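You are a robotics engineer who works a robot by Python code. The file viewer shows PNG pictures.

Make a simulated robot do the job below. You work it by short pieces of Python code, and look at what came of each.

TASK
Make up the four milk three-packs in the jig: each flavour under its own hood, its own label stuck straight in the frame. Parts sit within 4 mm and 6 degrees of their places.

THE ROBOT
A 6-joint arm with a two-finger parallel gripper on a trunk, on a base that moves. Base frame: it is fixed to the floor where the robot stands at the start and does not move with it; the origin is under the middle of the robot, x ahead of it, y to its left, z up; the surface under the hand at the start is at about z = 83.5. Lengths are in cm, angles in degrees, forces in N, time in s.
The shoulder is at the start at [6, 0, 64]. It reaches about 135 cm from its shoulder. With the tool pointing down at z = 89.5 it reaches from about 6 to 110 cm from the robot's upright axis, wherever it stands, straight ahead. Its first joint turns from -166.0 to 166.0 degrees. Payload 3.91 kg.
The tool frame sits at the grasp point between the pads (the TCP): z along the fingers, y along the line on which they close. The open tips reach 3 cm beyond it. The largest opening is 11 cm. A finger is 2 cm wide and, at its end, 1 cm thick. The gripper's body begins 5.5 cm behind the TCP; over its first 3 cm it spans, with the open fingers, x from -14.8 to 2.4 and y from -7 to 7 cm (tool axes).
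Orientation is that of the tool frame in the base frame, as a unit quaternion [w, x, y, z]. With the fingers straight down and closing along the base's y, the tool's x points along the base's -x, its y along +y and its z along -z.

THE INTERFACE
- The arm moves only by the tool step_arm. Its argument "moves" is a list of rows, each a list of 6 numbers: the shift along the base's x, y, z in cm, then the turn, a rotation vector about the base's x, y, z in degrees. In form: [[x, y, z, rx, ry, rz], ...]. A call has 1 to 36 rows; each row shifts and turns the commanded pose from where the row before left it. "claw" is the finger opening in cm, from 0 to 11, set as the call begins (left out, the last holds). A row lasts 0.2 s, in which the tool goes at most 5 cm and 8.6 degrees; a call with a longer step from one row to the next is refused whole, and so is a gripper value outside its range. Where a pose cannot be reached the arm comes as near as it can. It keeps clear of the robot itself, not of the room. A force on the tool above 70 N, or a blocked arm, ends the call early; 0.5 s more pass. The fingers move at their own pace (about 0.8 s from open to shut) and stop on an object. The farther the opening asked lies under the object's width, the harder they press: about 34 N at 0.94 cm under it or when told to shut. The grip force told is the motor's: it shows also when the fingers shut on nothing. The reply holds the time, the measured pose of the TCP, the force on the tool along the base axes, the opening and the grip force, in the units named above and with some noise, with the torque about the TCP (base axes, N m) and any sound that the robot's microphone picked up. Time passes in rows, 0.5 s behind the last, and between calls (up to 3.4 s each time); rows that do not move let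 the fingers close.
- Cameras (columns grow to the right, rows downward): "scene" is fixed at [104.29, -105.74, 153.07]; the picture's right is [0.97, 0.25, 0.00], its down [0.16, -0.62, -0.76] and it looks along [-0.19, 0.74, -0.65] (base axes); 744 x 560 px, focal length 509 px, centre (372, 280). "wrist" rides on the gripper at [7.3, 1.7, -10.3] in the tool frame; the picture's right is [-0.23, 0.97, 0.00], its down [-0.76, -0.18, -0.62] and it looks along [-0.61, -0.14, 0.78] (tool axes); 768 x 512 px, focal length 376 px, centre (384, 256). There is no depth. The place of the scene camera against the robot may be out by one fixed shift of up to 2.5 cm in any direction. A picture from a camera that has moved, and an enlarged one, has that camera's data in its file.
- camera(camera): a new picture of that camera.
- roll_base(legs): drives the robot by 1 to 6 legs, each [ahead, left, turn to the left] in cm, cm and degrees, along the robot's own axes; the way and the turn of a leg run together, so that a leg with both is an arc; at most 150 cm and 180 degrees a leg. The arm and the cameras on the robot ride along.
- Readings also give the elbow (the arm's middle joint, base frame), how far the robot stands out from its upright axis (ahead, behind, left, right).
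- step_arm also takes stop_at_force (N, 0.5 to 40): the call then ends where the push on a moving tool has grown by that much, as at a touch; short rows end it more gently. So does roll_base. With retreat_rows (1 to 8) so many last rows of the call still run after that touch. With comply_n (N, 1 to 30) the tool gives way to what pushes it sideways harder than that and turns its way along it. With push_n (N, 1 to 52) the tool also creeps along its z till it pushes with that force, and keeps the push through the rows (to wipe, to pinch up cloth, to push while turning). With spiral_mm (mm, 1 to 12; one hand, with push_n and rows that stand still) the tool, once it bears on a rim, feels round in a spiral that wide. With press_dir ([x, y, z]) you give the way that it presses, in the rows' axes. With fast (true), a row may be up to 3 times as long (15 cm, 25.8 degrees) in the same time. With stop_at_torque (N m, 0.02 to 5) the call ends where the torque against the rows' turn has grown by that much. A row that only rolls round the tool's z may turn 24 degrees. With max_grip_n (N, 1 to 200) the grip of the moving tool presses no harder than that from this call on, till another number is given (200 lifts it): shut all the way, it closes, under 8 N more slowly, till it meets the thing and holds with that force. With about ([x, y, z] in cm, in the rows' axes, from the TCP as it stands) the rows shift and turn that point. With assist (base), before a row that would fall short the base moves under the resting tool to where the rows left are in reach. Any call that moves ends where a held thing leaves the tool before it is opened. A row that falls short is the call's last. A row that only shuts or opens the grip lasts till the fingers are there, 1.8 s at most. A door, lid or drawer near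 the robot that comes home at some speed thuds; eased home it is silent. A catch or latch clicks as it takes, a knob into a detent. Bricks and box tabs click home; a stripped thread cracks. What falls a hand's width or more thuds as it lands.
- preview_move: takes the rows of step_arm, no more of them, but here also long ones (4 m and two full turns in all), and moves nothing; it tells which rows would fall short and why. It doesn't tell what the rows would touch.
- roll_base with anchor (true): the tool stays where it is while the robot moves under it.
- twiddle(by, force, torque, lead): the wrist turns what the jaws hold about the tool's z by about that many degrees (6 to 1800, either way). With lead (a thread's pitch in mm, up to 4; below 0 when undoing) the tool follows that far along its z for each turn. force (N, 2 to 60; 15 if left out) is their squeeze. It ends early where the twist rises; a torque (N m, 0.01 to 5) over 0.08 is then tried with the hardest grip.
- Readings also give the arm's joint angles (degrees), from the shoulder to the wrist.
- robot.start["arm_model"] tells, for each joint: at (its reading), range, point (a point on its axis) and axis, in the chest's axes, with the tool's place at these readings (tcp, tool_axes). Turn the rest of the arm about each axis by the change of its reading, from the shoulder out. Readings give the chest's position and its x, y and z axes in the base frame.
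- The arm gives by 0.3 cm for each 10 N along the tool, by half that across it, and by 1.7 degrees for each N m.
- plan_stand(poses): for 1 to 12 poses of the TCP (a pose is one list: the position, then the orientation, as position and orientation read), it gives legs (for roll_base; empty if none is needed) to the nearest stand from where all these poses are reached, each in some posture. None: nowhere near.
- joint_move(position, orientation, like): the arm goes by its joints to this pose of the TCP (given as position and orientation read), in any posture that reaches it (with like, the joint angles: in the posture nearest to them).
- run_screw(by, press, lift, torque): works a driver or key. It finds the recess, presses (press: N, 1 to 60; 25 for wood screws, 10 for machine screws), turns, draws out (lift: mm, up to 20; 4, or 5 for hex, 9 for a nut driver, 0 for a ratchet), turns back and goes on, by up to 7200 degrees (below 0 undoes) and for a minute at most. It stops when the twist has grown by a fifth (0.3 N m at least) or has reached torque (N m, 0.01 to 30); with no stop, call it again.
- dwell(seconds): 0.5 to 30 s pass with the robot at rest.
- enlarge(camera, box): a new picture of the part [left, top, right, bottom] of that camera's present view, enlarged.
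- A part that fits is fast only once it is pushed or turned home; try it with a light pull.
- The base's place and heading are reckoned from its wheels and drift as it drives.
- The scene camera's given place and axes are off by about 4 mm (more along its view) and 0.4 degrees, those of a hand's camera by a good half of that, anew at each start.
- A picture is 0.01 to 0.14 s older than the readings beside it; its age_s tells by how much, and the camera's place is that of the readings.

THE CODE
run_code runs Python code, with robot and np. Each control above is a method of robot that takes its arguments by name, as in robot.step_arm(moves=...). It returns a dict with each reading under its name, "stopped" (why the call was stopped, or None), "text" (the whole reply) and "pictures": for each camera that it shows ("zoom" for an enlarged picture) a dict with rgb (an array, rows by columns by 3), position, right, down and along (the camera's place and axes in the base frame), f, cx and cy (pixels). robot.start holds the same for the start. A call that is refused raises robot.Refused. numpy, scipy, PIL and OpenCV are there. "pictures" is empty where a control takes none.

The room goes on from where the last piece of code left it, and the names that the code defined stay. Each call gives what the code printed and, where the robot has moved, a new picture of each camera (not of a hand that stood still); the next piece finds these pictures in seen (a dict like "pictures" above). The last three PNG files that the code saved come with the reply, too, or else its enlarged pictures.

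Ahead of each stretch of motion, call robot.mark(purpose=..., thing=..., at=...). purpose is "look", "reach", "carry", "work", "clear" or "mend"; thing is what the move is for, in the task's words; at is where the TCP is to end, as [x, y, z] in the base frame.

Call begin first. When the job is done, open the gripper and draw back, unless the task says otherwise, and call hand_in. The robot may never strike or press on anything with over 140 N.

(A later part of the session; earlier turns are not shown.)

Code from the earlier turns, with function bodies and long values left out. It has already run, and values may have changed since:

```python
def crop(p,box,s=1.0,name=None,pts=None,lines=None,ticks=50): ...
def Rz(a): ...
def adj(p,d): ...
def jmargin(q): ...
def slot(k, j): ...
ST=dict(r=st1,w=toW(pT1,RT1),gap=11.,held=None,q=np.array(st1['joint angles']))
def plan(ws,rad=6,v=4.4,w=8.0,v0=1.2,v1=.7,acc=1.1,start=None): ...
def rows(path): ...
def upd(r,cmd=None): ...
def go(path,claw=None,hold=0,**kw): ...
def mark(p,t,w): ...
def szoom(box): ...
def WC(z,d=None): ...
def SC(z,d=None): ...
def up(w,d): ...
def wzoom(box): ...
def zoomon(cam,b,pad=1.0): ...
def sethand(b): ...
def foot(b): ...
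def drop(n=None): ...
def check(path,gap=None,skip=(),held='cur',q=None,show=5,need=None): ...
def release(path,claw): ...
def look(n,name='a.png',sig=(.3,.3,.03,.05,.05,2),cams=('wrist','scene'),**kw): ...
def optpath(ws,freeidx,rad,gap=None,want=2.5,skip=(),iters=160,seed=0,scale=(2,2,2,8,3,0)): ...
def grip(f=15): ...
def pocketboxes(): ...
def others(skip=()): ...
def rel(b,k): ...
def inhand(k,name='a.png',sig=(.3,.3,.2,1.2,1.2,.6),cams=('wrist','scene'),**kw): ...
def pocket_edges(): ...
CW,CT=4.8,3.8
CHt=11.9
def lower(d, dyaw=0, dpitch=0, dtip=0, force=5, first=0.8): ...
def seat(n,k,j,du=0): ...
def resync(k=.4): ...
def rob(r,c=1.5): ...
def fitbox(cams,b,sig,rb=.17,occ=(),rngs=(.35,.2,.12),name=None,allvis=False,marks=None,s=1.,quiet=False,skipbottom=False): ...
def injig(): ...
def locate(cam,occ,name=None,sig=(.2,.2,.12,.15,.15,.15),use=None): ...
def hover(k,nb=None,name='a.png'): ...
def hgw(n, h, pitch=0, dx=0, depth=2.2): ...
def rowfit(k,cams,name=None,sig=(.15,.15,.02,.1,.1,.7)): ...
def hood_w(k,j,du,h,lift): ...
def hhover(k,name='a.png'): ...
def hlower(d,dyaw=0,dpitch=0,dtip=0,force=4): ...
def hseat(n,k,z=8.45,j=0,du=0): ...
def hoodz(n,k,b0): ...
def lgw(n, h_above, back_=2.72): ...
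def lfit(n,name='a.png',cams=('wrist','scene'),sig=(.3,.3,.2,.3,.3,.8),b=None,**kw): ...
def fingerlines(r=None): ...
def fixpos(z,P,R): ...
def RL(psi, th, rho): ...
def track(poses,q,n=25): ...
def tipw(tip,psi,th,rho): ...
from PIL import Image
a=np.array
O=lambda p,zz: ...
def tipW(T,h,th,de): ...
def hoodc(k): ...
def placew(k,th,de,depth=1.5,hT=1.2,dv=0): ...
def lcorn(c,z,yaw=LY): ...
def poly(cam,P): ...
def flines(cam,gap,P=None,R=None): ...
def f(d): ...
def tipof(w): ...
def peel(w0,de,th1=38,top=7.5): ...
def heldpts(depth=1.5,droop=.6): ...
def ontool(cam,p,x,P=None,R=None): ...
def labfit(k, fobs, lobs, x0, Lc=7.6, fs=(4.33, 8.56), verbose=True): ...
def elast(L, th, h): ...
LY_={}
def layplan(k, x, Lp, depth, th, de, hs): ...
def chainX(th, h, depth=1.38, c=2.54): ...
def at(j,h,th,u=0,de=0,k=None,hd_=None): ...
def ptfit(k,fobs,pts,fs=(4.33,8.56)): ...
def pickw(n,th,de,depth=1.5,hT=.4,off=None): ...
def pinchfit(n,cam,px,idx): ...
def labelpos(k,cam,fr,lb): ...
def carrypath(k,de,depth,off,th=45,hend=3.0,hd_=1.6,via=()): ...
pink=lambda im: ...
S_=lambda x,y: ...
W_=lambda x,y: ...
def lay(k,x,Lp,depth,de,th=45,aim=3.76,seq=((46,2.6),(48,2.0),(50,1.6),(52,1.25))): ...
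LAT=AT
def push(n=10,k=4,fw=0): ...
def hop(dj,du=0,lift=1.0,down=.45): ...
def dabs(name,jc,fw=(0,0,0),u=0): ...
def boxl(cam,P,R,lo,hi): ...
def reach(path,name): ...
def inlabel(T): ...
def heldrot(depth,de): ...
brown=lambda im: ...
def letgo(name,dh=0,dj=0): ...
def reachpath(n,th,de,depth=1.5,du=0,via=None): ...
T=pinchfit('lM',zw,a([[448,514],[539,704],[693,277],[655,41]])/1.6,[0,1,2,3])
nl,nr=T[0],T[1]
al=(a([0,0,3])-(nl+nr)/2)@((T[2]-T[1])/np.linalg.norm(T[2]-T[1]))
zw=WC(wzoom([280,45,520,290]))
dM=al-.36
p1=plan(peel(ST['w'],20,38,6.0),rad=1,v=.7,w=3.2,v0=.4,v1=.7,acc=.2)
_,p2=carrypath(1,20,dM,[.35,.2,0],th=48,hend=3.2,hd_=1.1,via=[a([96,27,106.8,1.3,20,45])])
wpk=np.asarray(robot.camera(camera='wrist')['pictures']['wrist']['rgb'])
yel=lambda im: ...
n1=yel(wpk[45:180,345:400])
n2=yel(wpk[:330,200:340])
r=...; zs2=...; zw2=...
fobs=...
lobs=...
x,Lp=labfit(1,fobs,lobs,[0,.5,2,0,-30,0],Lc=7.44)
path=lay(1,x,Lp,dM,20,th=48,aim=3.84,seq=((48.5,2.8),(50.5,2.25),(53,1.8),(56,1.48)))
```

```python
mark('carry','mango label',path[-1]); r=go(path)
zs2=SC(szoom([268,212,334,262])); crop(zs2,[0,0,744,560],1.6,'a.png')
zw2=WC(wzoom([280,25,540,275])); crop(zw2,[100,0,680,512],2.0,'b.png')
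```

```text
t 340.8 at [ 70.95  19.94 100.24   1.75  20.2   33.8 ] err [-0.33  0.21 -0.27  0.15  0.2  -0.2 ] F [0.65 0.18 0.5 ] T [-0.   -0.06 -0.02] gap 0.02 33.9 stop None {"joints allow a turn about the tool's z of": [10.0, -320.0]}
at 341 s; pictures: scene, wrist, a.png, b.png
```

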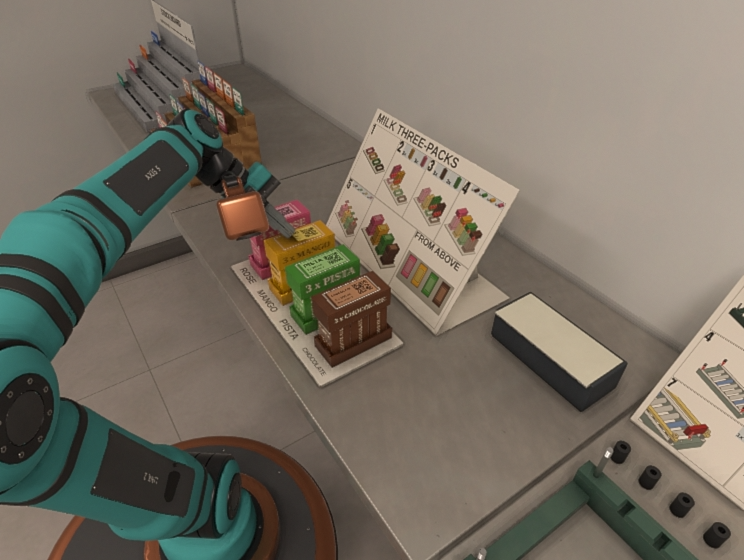

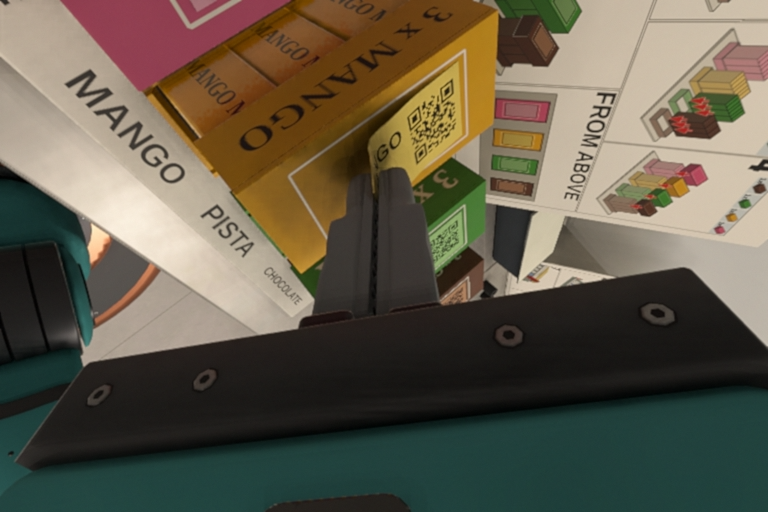

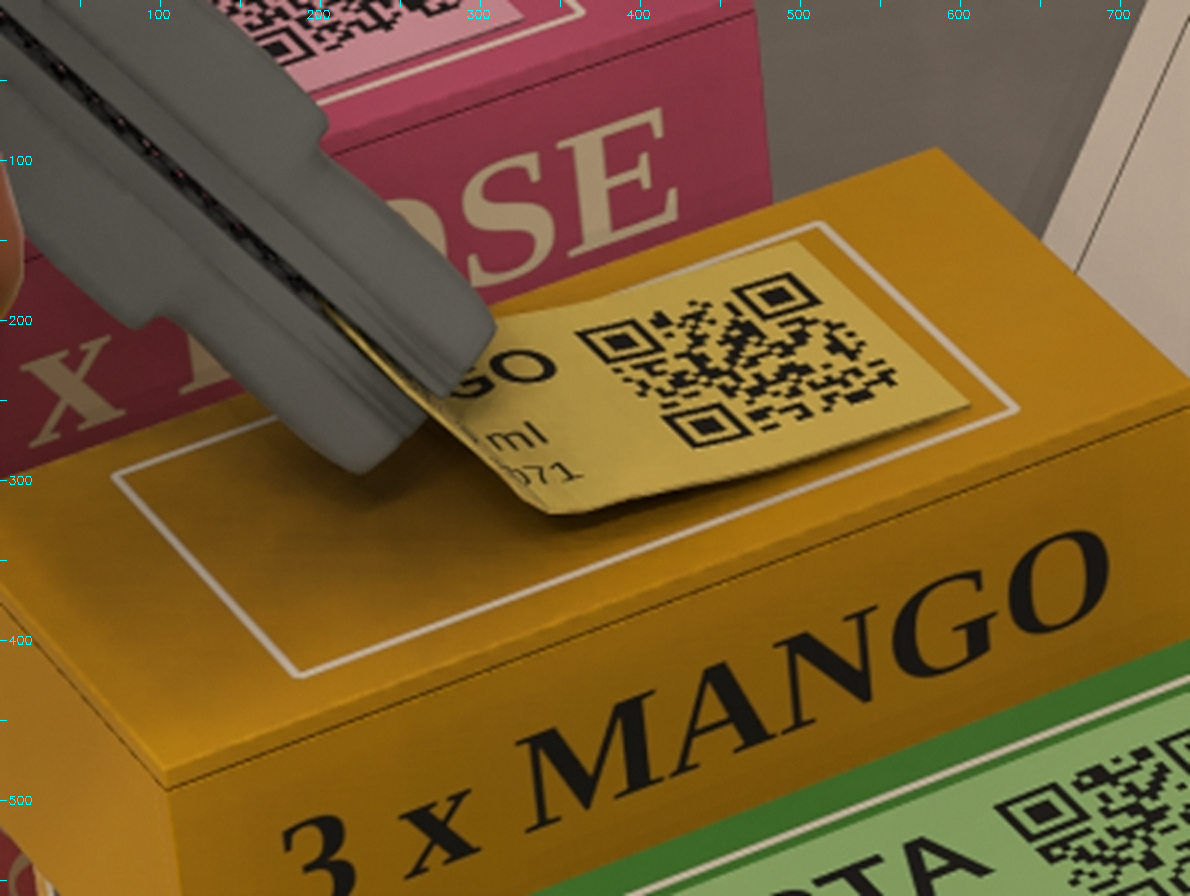

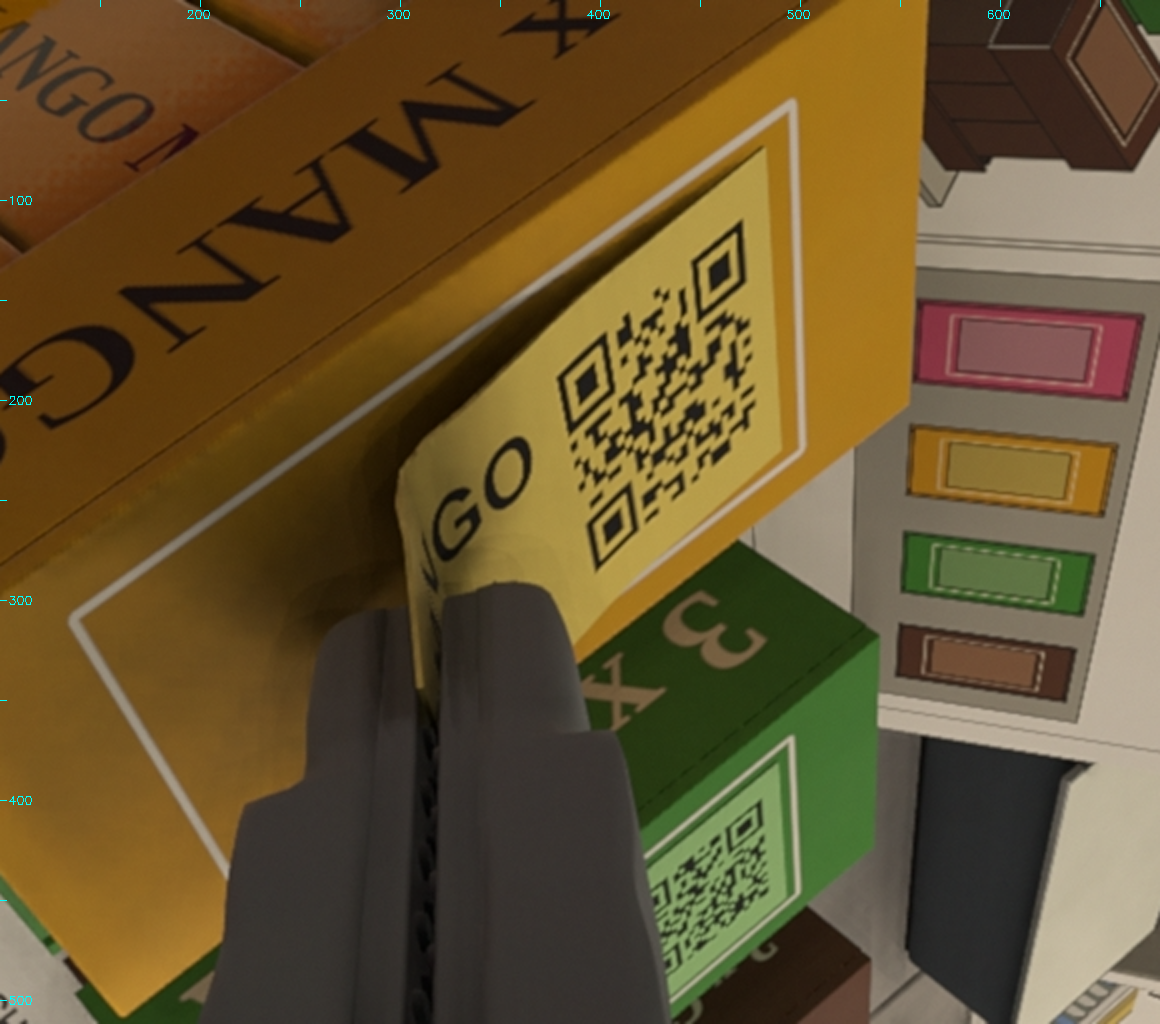

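```python
fobs=[(0,zs2,0,S_(114,475)),(0,zs2,1,S_(299,675)),(0,zs2,2,S_(1016,408)),(0,zs2,3,S_(821,224)),(1,zw2,0,W_(73,621)),(1,zw2,3,W_(793,102)),(1,zw2,2,W_(802,450))]
xx=ptfit(1,fobs,[[(0,zs2,S_(795,240)),(1,zw2,W_(764,146))],[(0,zs2,S_(971,405)),(1,zw2,W_(782,449))]])
far=xx[12:18].reshape(2,3).mean(0); assert abs(far[0])<.2 and abs(far[1]-3.81)<.2
mark('clear','mango label',ST['w'])
r=robot.step_arm(moves=[[0.]*6],claw=.7); upd(r,ST['w']); ST['held']=None; ST['gap']=.7
zs2=SC(szoom([268,212,334,262])); crop(zs2,[0,0,744,560],1.6,'a.png')
```

```text
scene shift [-0.1   0.08 -0.07  0.03 -0.19  0.06] wrist shift [ 0.33  0.1  -0.05 -0.27  0.05  0.19] rms 0.36
[[-1.97  3.85  0.04]
 [ 1.86  3.9   0.03]]
t 341.3 at [ 70.91  19.95 100.25   1.87  20.24  33.79] err [-0.37  0.23 -0.26  0.27  0.24 -0.21] F [-0.89 -0.8  -0.8 ] T [-0.02 -0.01  0.  ] gap 0.67 0.0 stop None {'mean force': [0.4, -0.07, 0.34], "joints allow a turn about the tool's z of": [10.0, -320.0]}
at 341 s; pictures: scene, wrist, a.png
```

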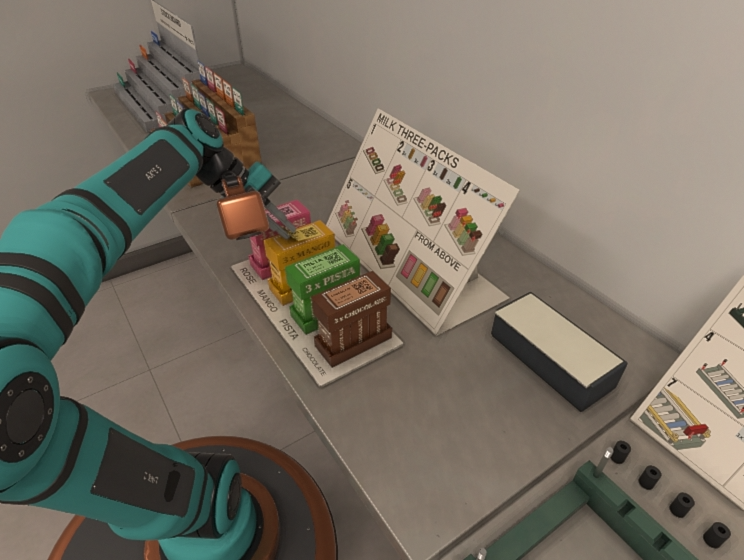

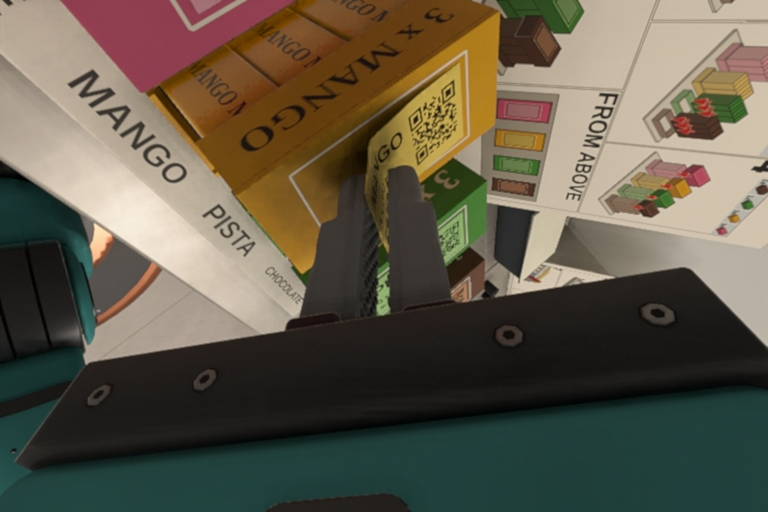

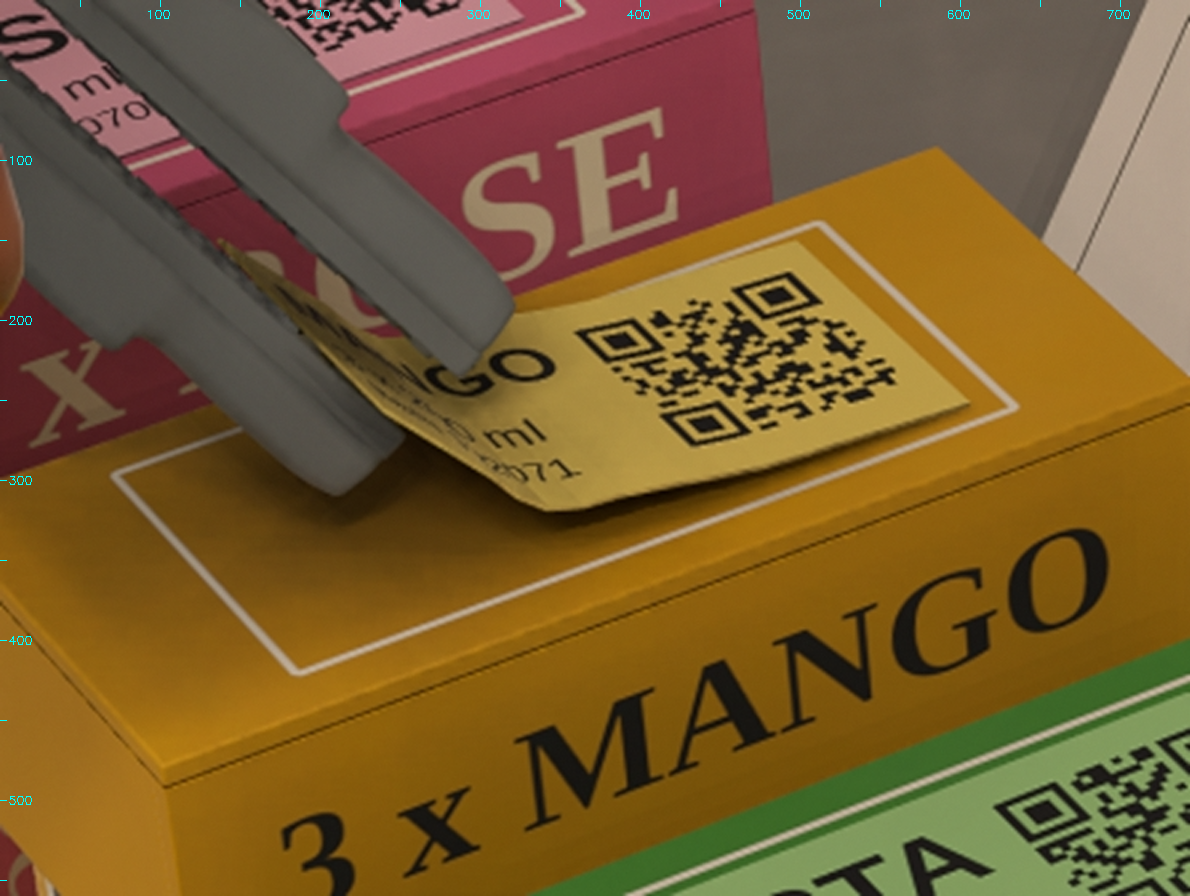

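```python
j0=LY_['j0']
path=plan([LAT(j0-1.0,1.55,57.5),LAT(j0-2.55,1.65,58),LAT(j0-2.85,2.4,58,0,16)],rad=.4,v=.7,w=3,v0=.3,v1=.4,acc=.15); check(path,.7,held=None)
mark('clear','mango label',path[-1]); r=go(path)
zs2=SC(szoom([268,212,334,262])); crop(zs2,[0,0,744,560],1.6,'a.png')
zw2=WC(wzoom([300,0,560,250])); crop(zw2,[50,0,720,512],1.8,'b.png')
```

```text
rows 7 joint margin 18 dq/row 1 q [-56. -29.   0. 124. -35.  82. 153.] [(0.64, 'hM', 'fing', 1), (1.04, 'M1', 'fing', 1), (1.44, 'M3', 'fing', 1), (3.63, 'M2', 'fing', 1), (5.35, 'hP', 'fing', 1)]
t 344.0 at [ 71.24  17.23 101.25   1.61  16.13  32.05] err [-0.29  0.3  -0.29  0.01  0.13  0.05] F [ 0.13 -0.29  0.4 ] T [ 0.01 -0.    0.03] gap 0.67 0.1 stop None {"joints allow a turn about the tool's z of": [20.0, -320.0]}
at 344 s; pictures: scene, wrist, a.png, b.png
```

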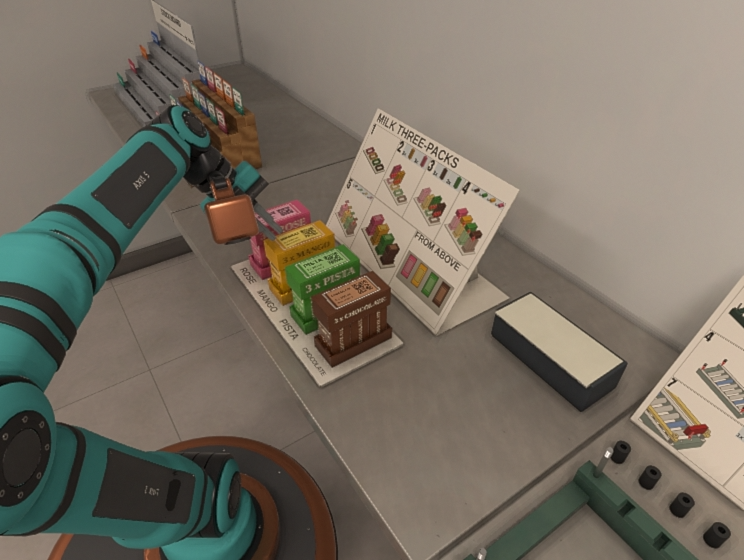

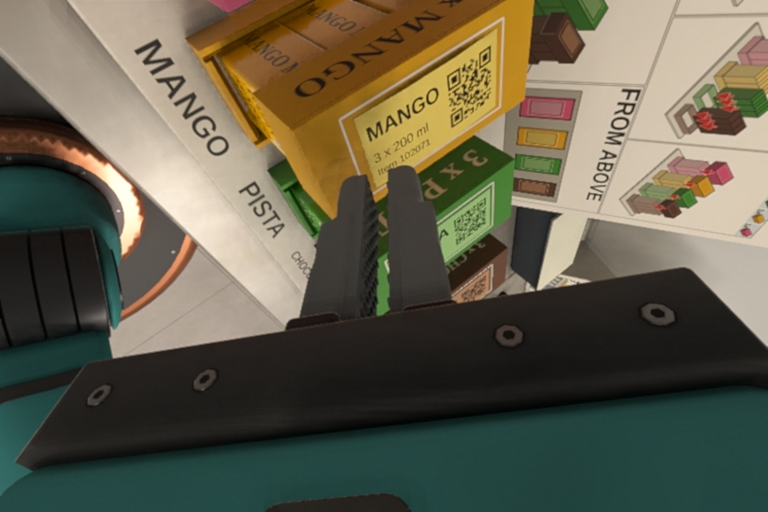

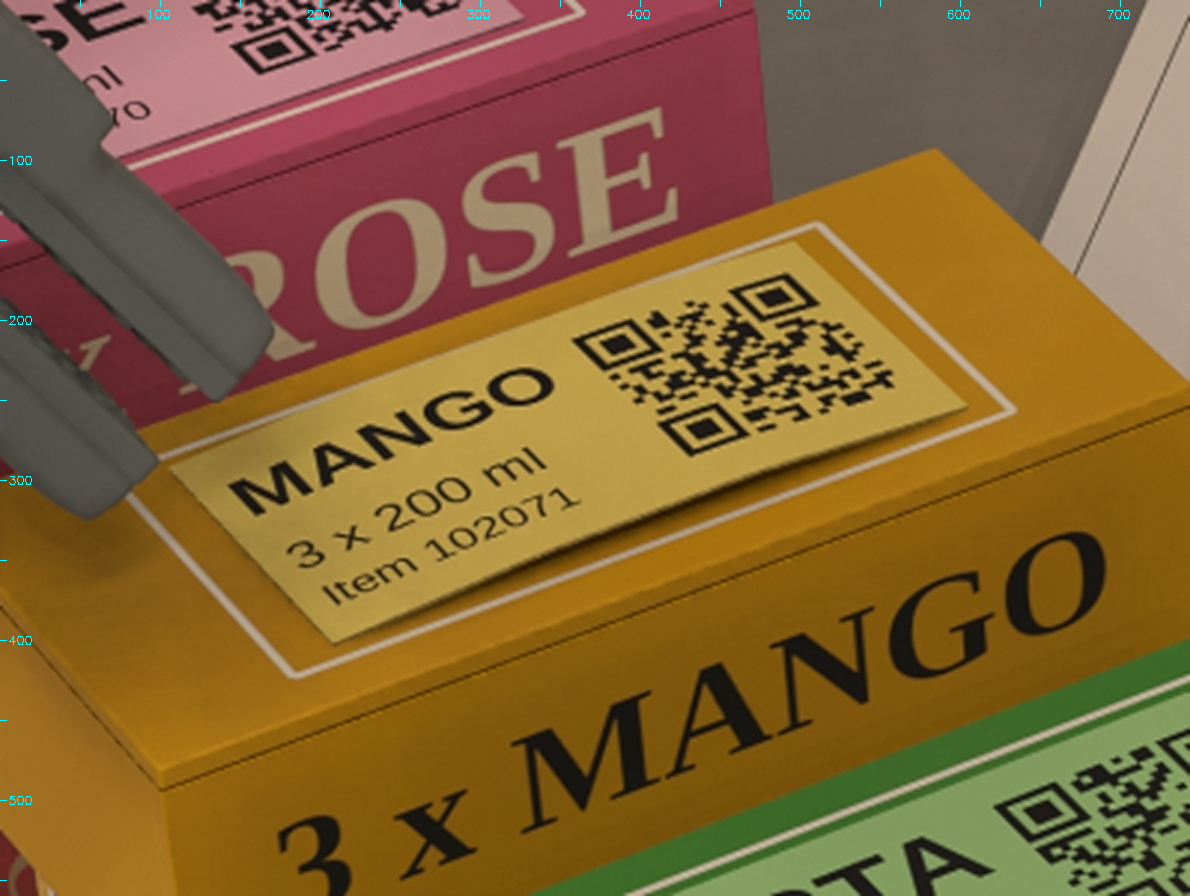

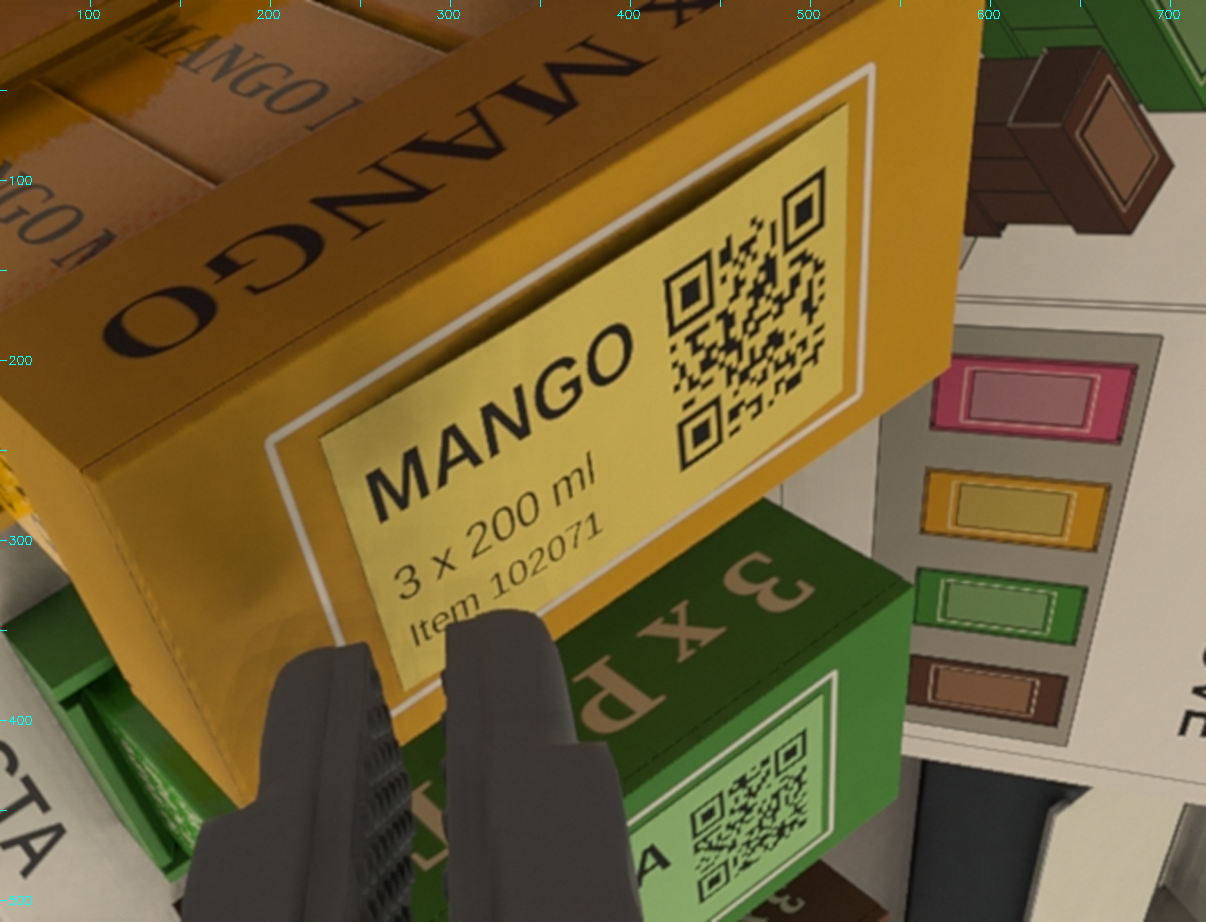

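```python
LY_['off']=a([.56,.04,.05])
r=dabs('mango label',.1,(.05,.05,.05),u=.08)
zs2=SC(szoom([268,212,334,262])); crop(zs2,[0,0,744,560],1.6,'a.png')
zw2=WC(wzoom([240,60,540,310])); crop(zw2,[50,0,720,512],1.8,'b.png')
```

```text
rows 8 joint margin 20 dq/row 5 q [-36. -28.   0. 124. -20.  59. 131.] [(0.62, 'hM', 'fing', 8), (1.02, 'M2', 'fing', 8), (1.33, 'M3', 'fing', 8), (2.0, 'M1', 'fing', 3), (5.11, 'hP', 'fing', 8)]
t 345.9 at [ 71.92  25.59 100.19   1.48   0.01  31.81] err [-0.36  0.15 -0.2  -0.12  0.01 -0.19] F [-0.01  1.2  -0.8 ] T [-0.02 -0.01  0.03] gap 0.67 0.1 stop None {"joints allow a turn about the tool's z of": [40.0, -300.0]}
t 346.9 at [71.94 25.49 99.76  1.39 -0.13 32.15] err None F [-0.25 -0.62 10.7 ] T [0.06 0.03 0.02] gap 0.56 0.0 stop None {"joints allow a turn about the tool's z of": [40.0, -300.0]}
t 348.2 at [ 72.04  23.05 100.04   1.47  -0.03  31.91] err [-0.29  0.17 -0.11 -0.14 -0.03 -0.09] F [-0.36 -0.19  0.1 ] T [ 0.01 -0.    0.01] gap 0.69 0.0 stop None {"joints allow a turn about the tool's z of": [30.0, -300.0]}
t 349.2 at [71.96 22.84 99.85  1.45 -0.08 32.02] err None F [-0.37  1.01 10.9 ] T [ 0.09  0.01 -0.03] gap 0.56 0.0 stop None {"joints allow a turn about the tool's z of": [30.0, -300.0]}
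t 350.5 at [72.07 20.38 99.98  1.33 -0.11 32.01] err [-0.31  0.04 -0.25 -0.27 -0.11  0.01] F [0.09 0.35 0.2 ] T [-0.05 -0.05  0.  ] gap 0.67 0.0 stop None {"joints allow a turn about the tool's z of": [30.0, -310.0]}
t 351.5 at [72.17 20.31 99.88  1.54 -0.16 31.99] err None F [ 0.28 -0.16 10.6 ] T [0.07 0.05 0.  ] gap 0.57 0.1 stop None {"joints allow a turn about the tool's z of": [30.0, -310.0]}
at 352 s; pictures: scene, wrist, a.png, b.png
```

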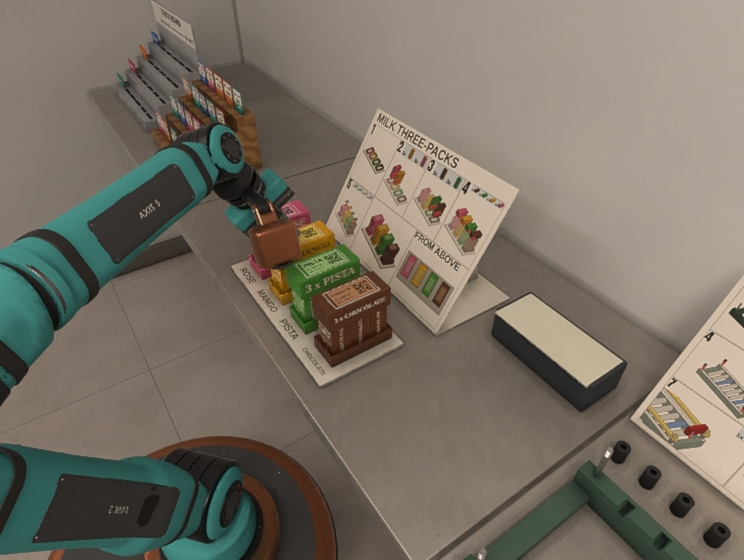

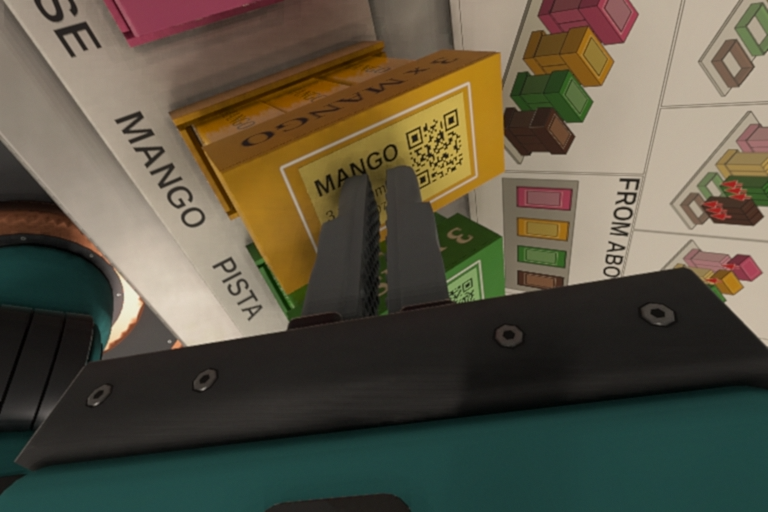

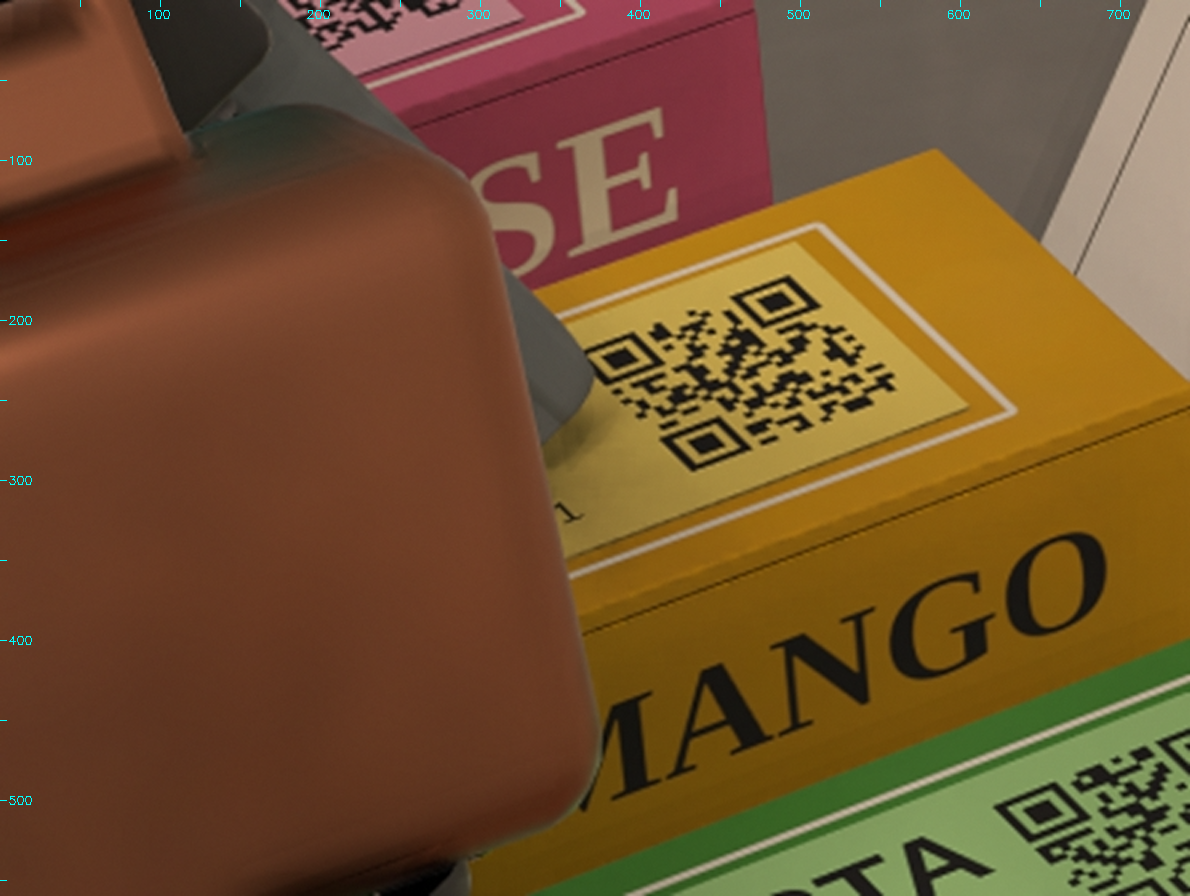

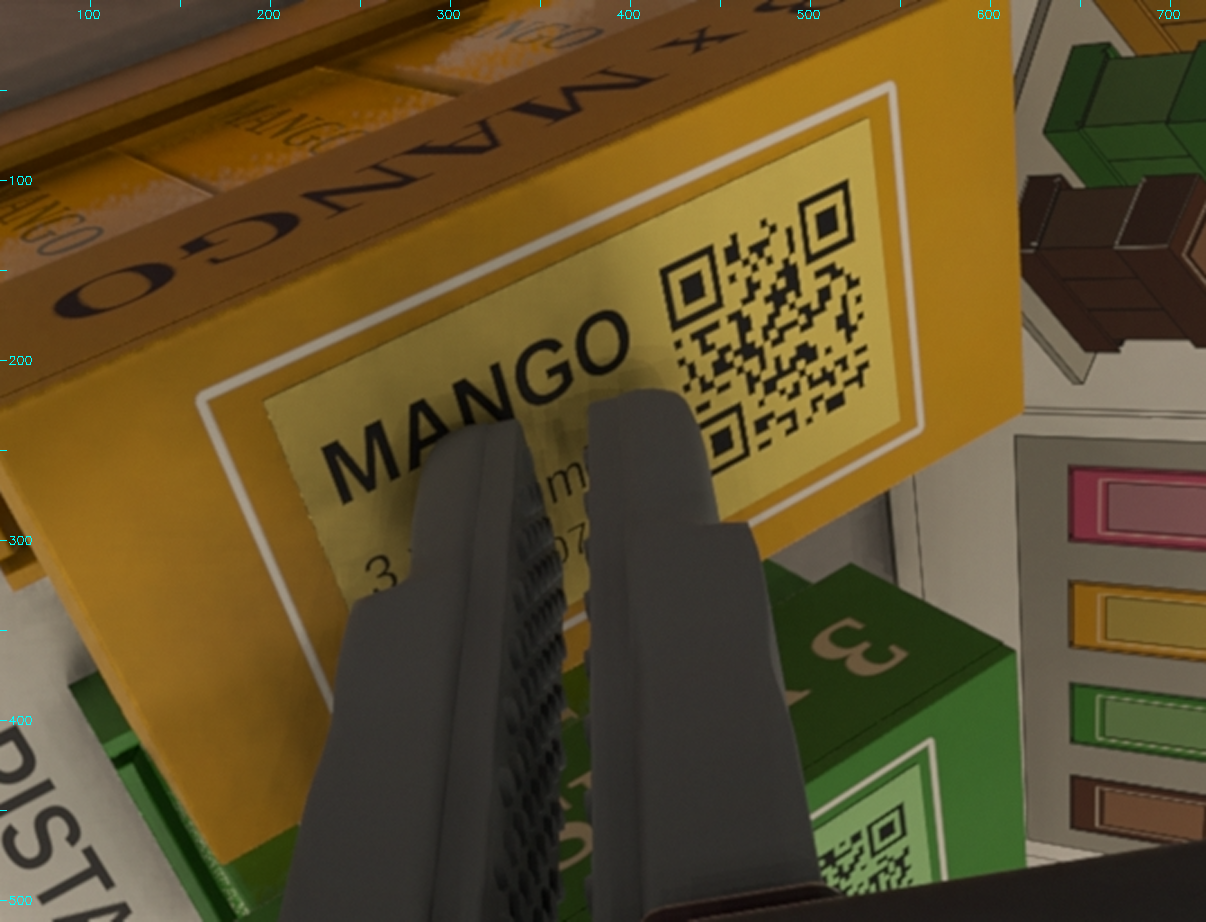

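```python
w0=ST['w']; wf=a([72.5,11.5,113,1.5,0,30])
path=plan([up(w0,3.2),wf],rad=2.5,v=3.5,w=5,v0=1.3,v1=.7); q=check(path,8,held=None,show=3); print(np.round(path,1))
print(robot.preview_move(moves=rows(path))['text'])
assert jmargin(q)>3
mark('clear','mango label',wf); R_=rows(path)
r=robot.step_arm(moves=R_[:2]); assert not r['stopped']
r=robot.step_arm(moves=R_[2:],claw=8,max_grip_n=200); ST['gap']=8; upd(r,path[-1])
zs=SC(szoom([215,185,425,392])); crop(zs,[0,0,744,560],1.8,'a.png')
```

```text
rows 7 joint margin 21 dq/row 5 q [-57. -36.   0. 114. -24.  84. 144.] [(-0.83, 'hM', 'fing', 1), (-0.43, 'M1', 'fing', 1), (2.63, 'M3', 'fing', 1)]
[[ 72.4  20.4  99.7   1.6   0.   32. ]
 [ 72.4  20.4 101.5   1.6   0.   32. ]
 [ 72.4  19.3 104.1   1.6   0.   31.8]
 [ 72.4  17.1 106.6   1.6   0.   31.3]
 [ 72.5  15.  109.    1.5   0.   30.8]
 [ 72.5  13.4 110.9   1.5   0.   30.4]
 [ 72.5  12.2 112.2   1.5   0.   30.2]
 [ 72.5  11.5 113.    1.5   0.   30. ]]
every row is in reach
t 354.0 at [ 72.45  11.76 112.83   1.31   0.03  29.92] err [-0.05  0.26 -0.17 -0.19  0.03 -0.08] F [0.72 0.25 0.4 ] T [ 0.03  0.01 -0.02] gap 8.0 0.1 stop None {"joints allow a turn about the tool's z of": [20.0, -310.0]}
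at 354 s; pictures: scene, wrist, a.png
```

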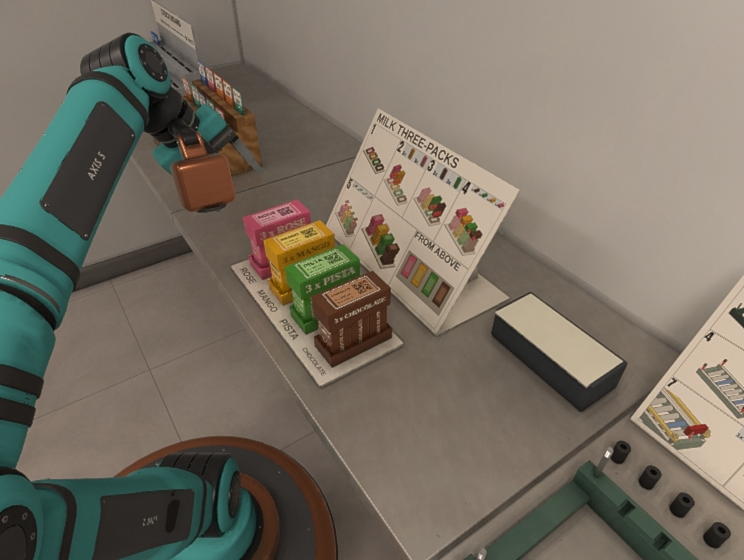

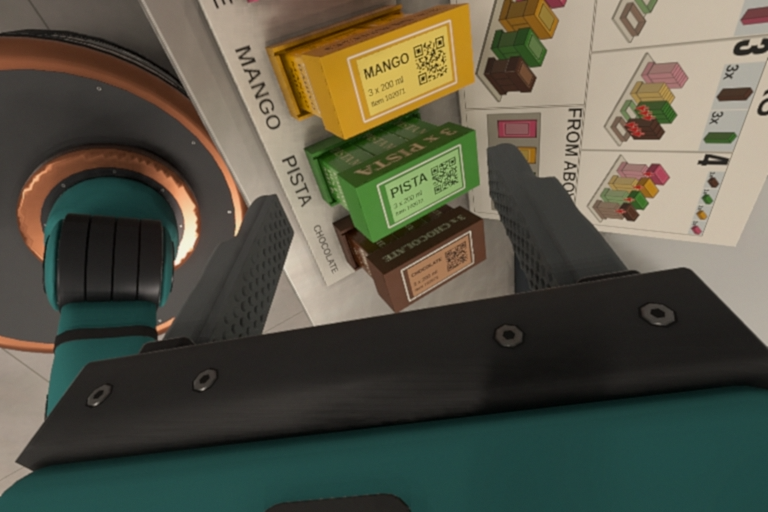

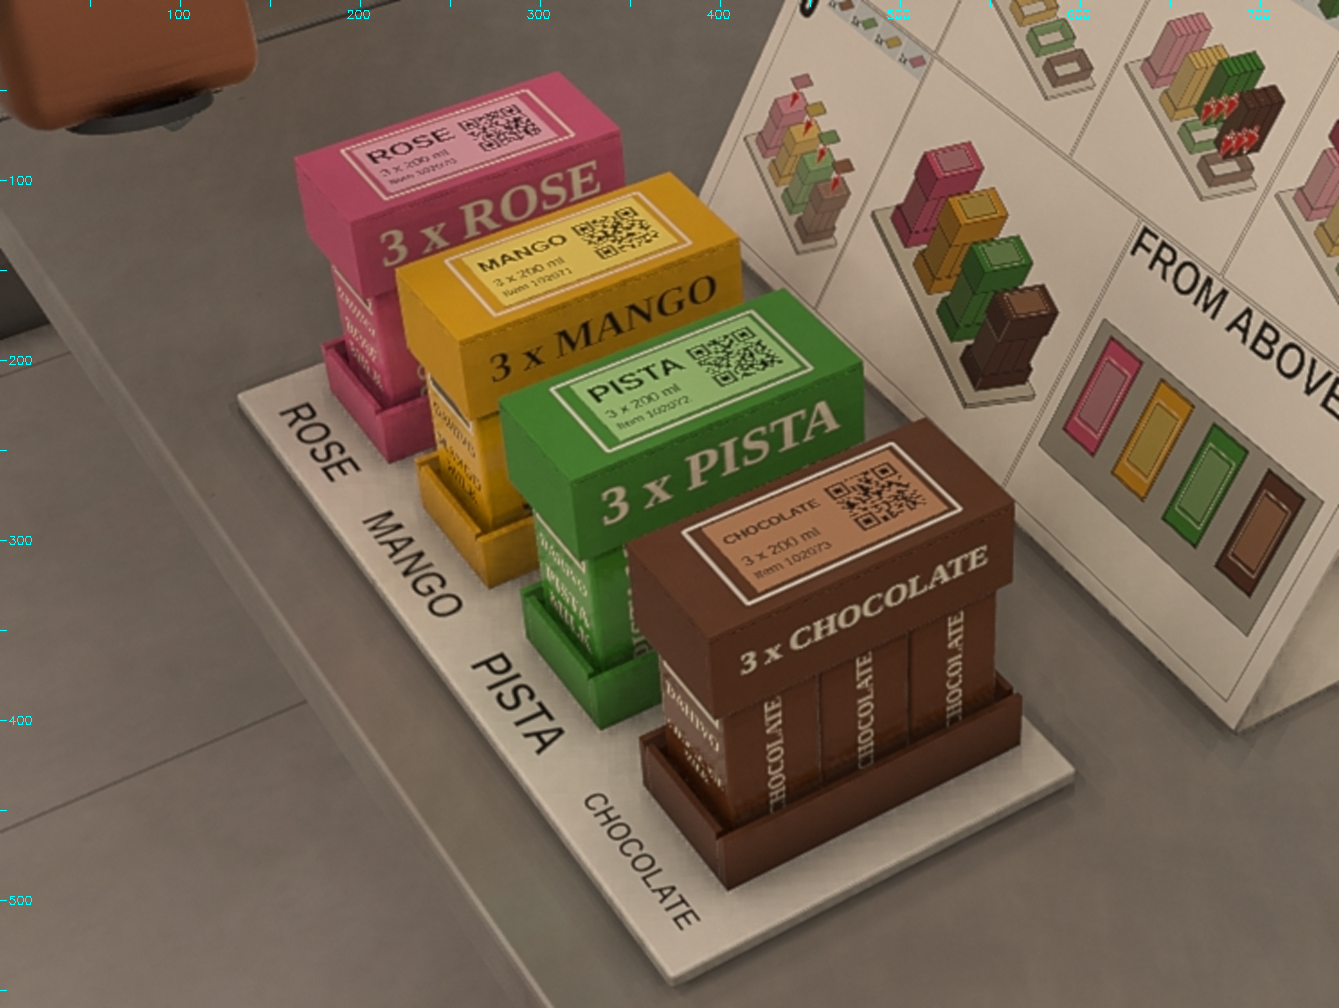

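```python
dJ=[-.06,.05,0,0,0,0]
zA=adj(SC(szoom([240,195,340,270])),dJ); crop(zA,[0,0,744,560],1.8,'a.png')
zB=adj(SC(szoom([283,240,393,323])),dJ); crop(zB,[0,0,744,560],1.8,'b.png')
zC=adj(SC(szoom([235,215,405,375])),dJ)
L=[]
for k in range(4):
    for j in (-1,0,1):
        c=slot(k,j*CT); L+=boxl(zC,c,Rz(1.09),[-CW/2,-CT/2,2.7],[CW/2,CT/2,8.4]) if (k==3 or j==-1) else []
crop(zC,[80,0,680,560],2.0,'c.png',lines=L); print(CW,CT,CHt)
```

```text
4.8 3.8 11.9
at 354 s; pictures: a.png, b.png, c.png
```

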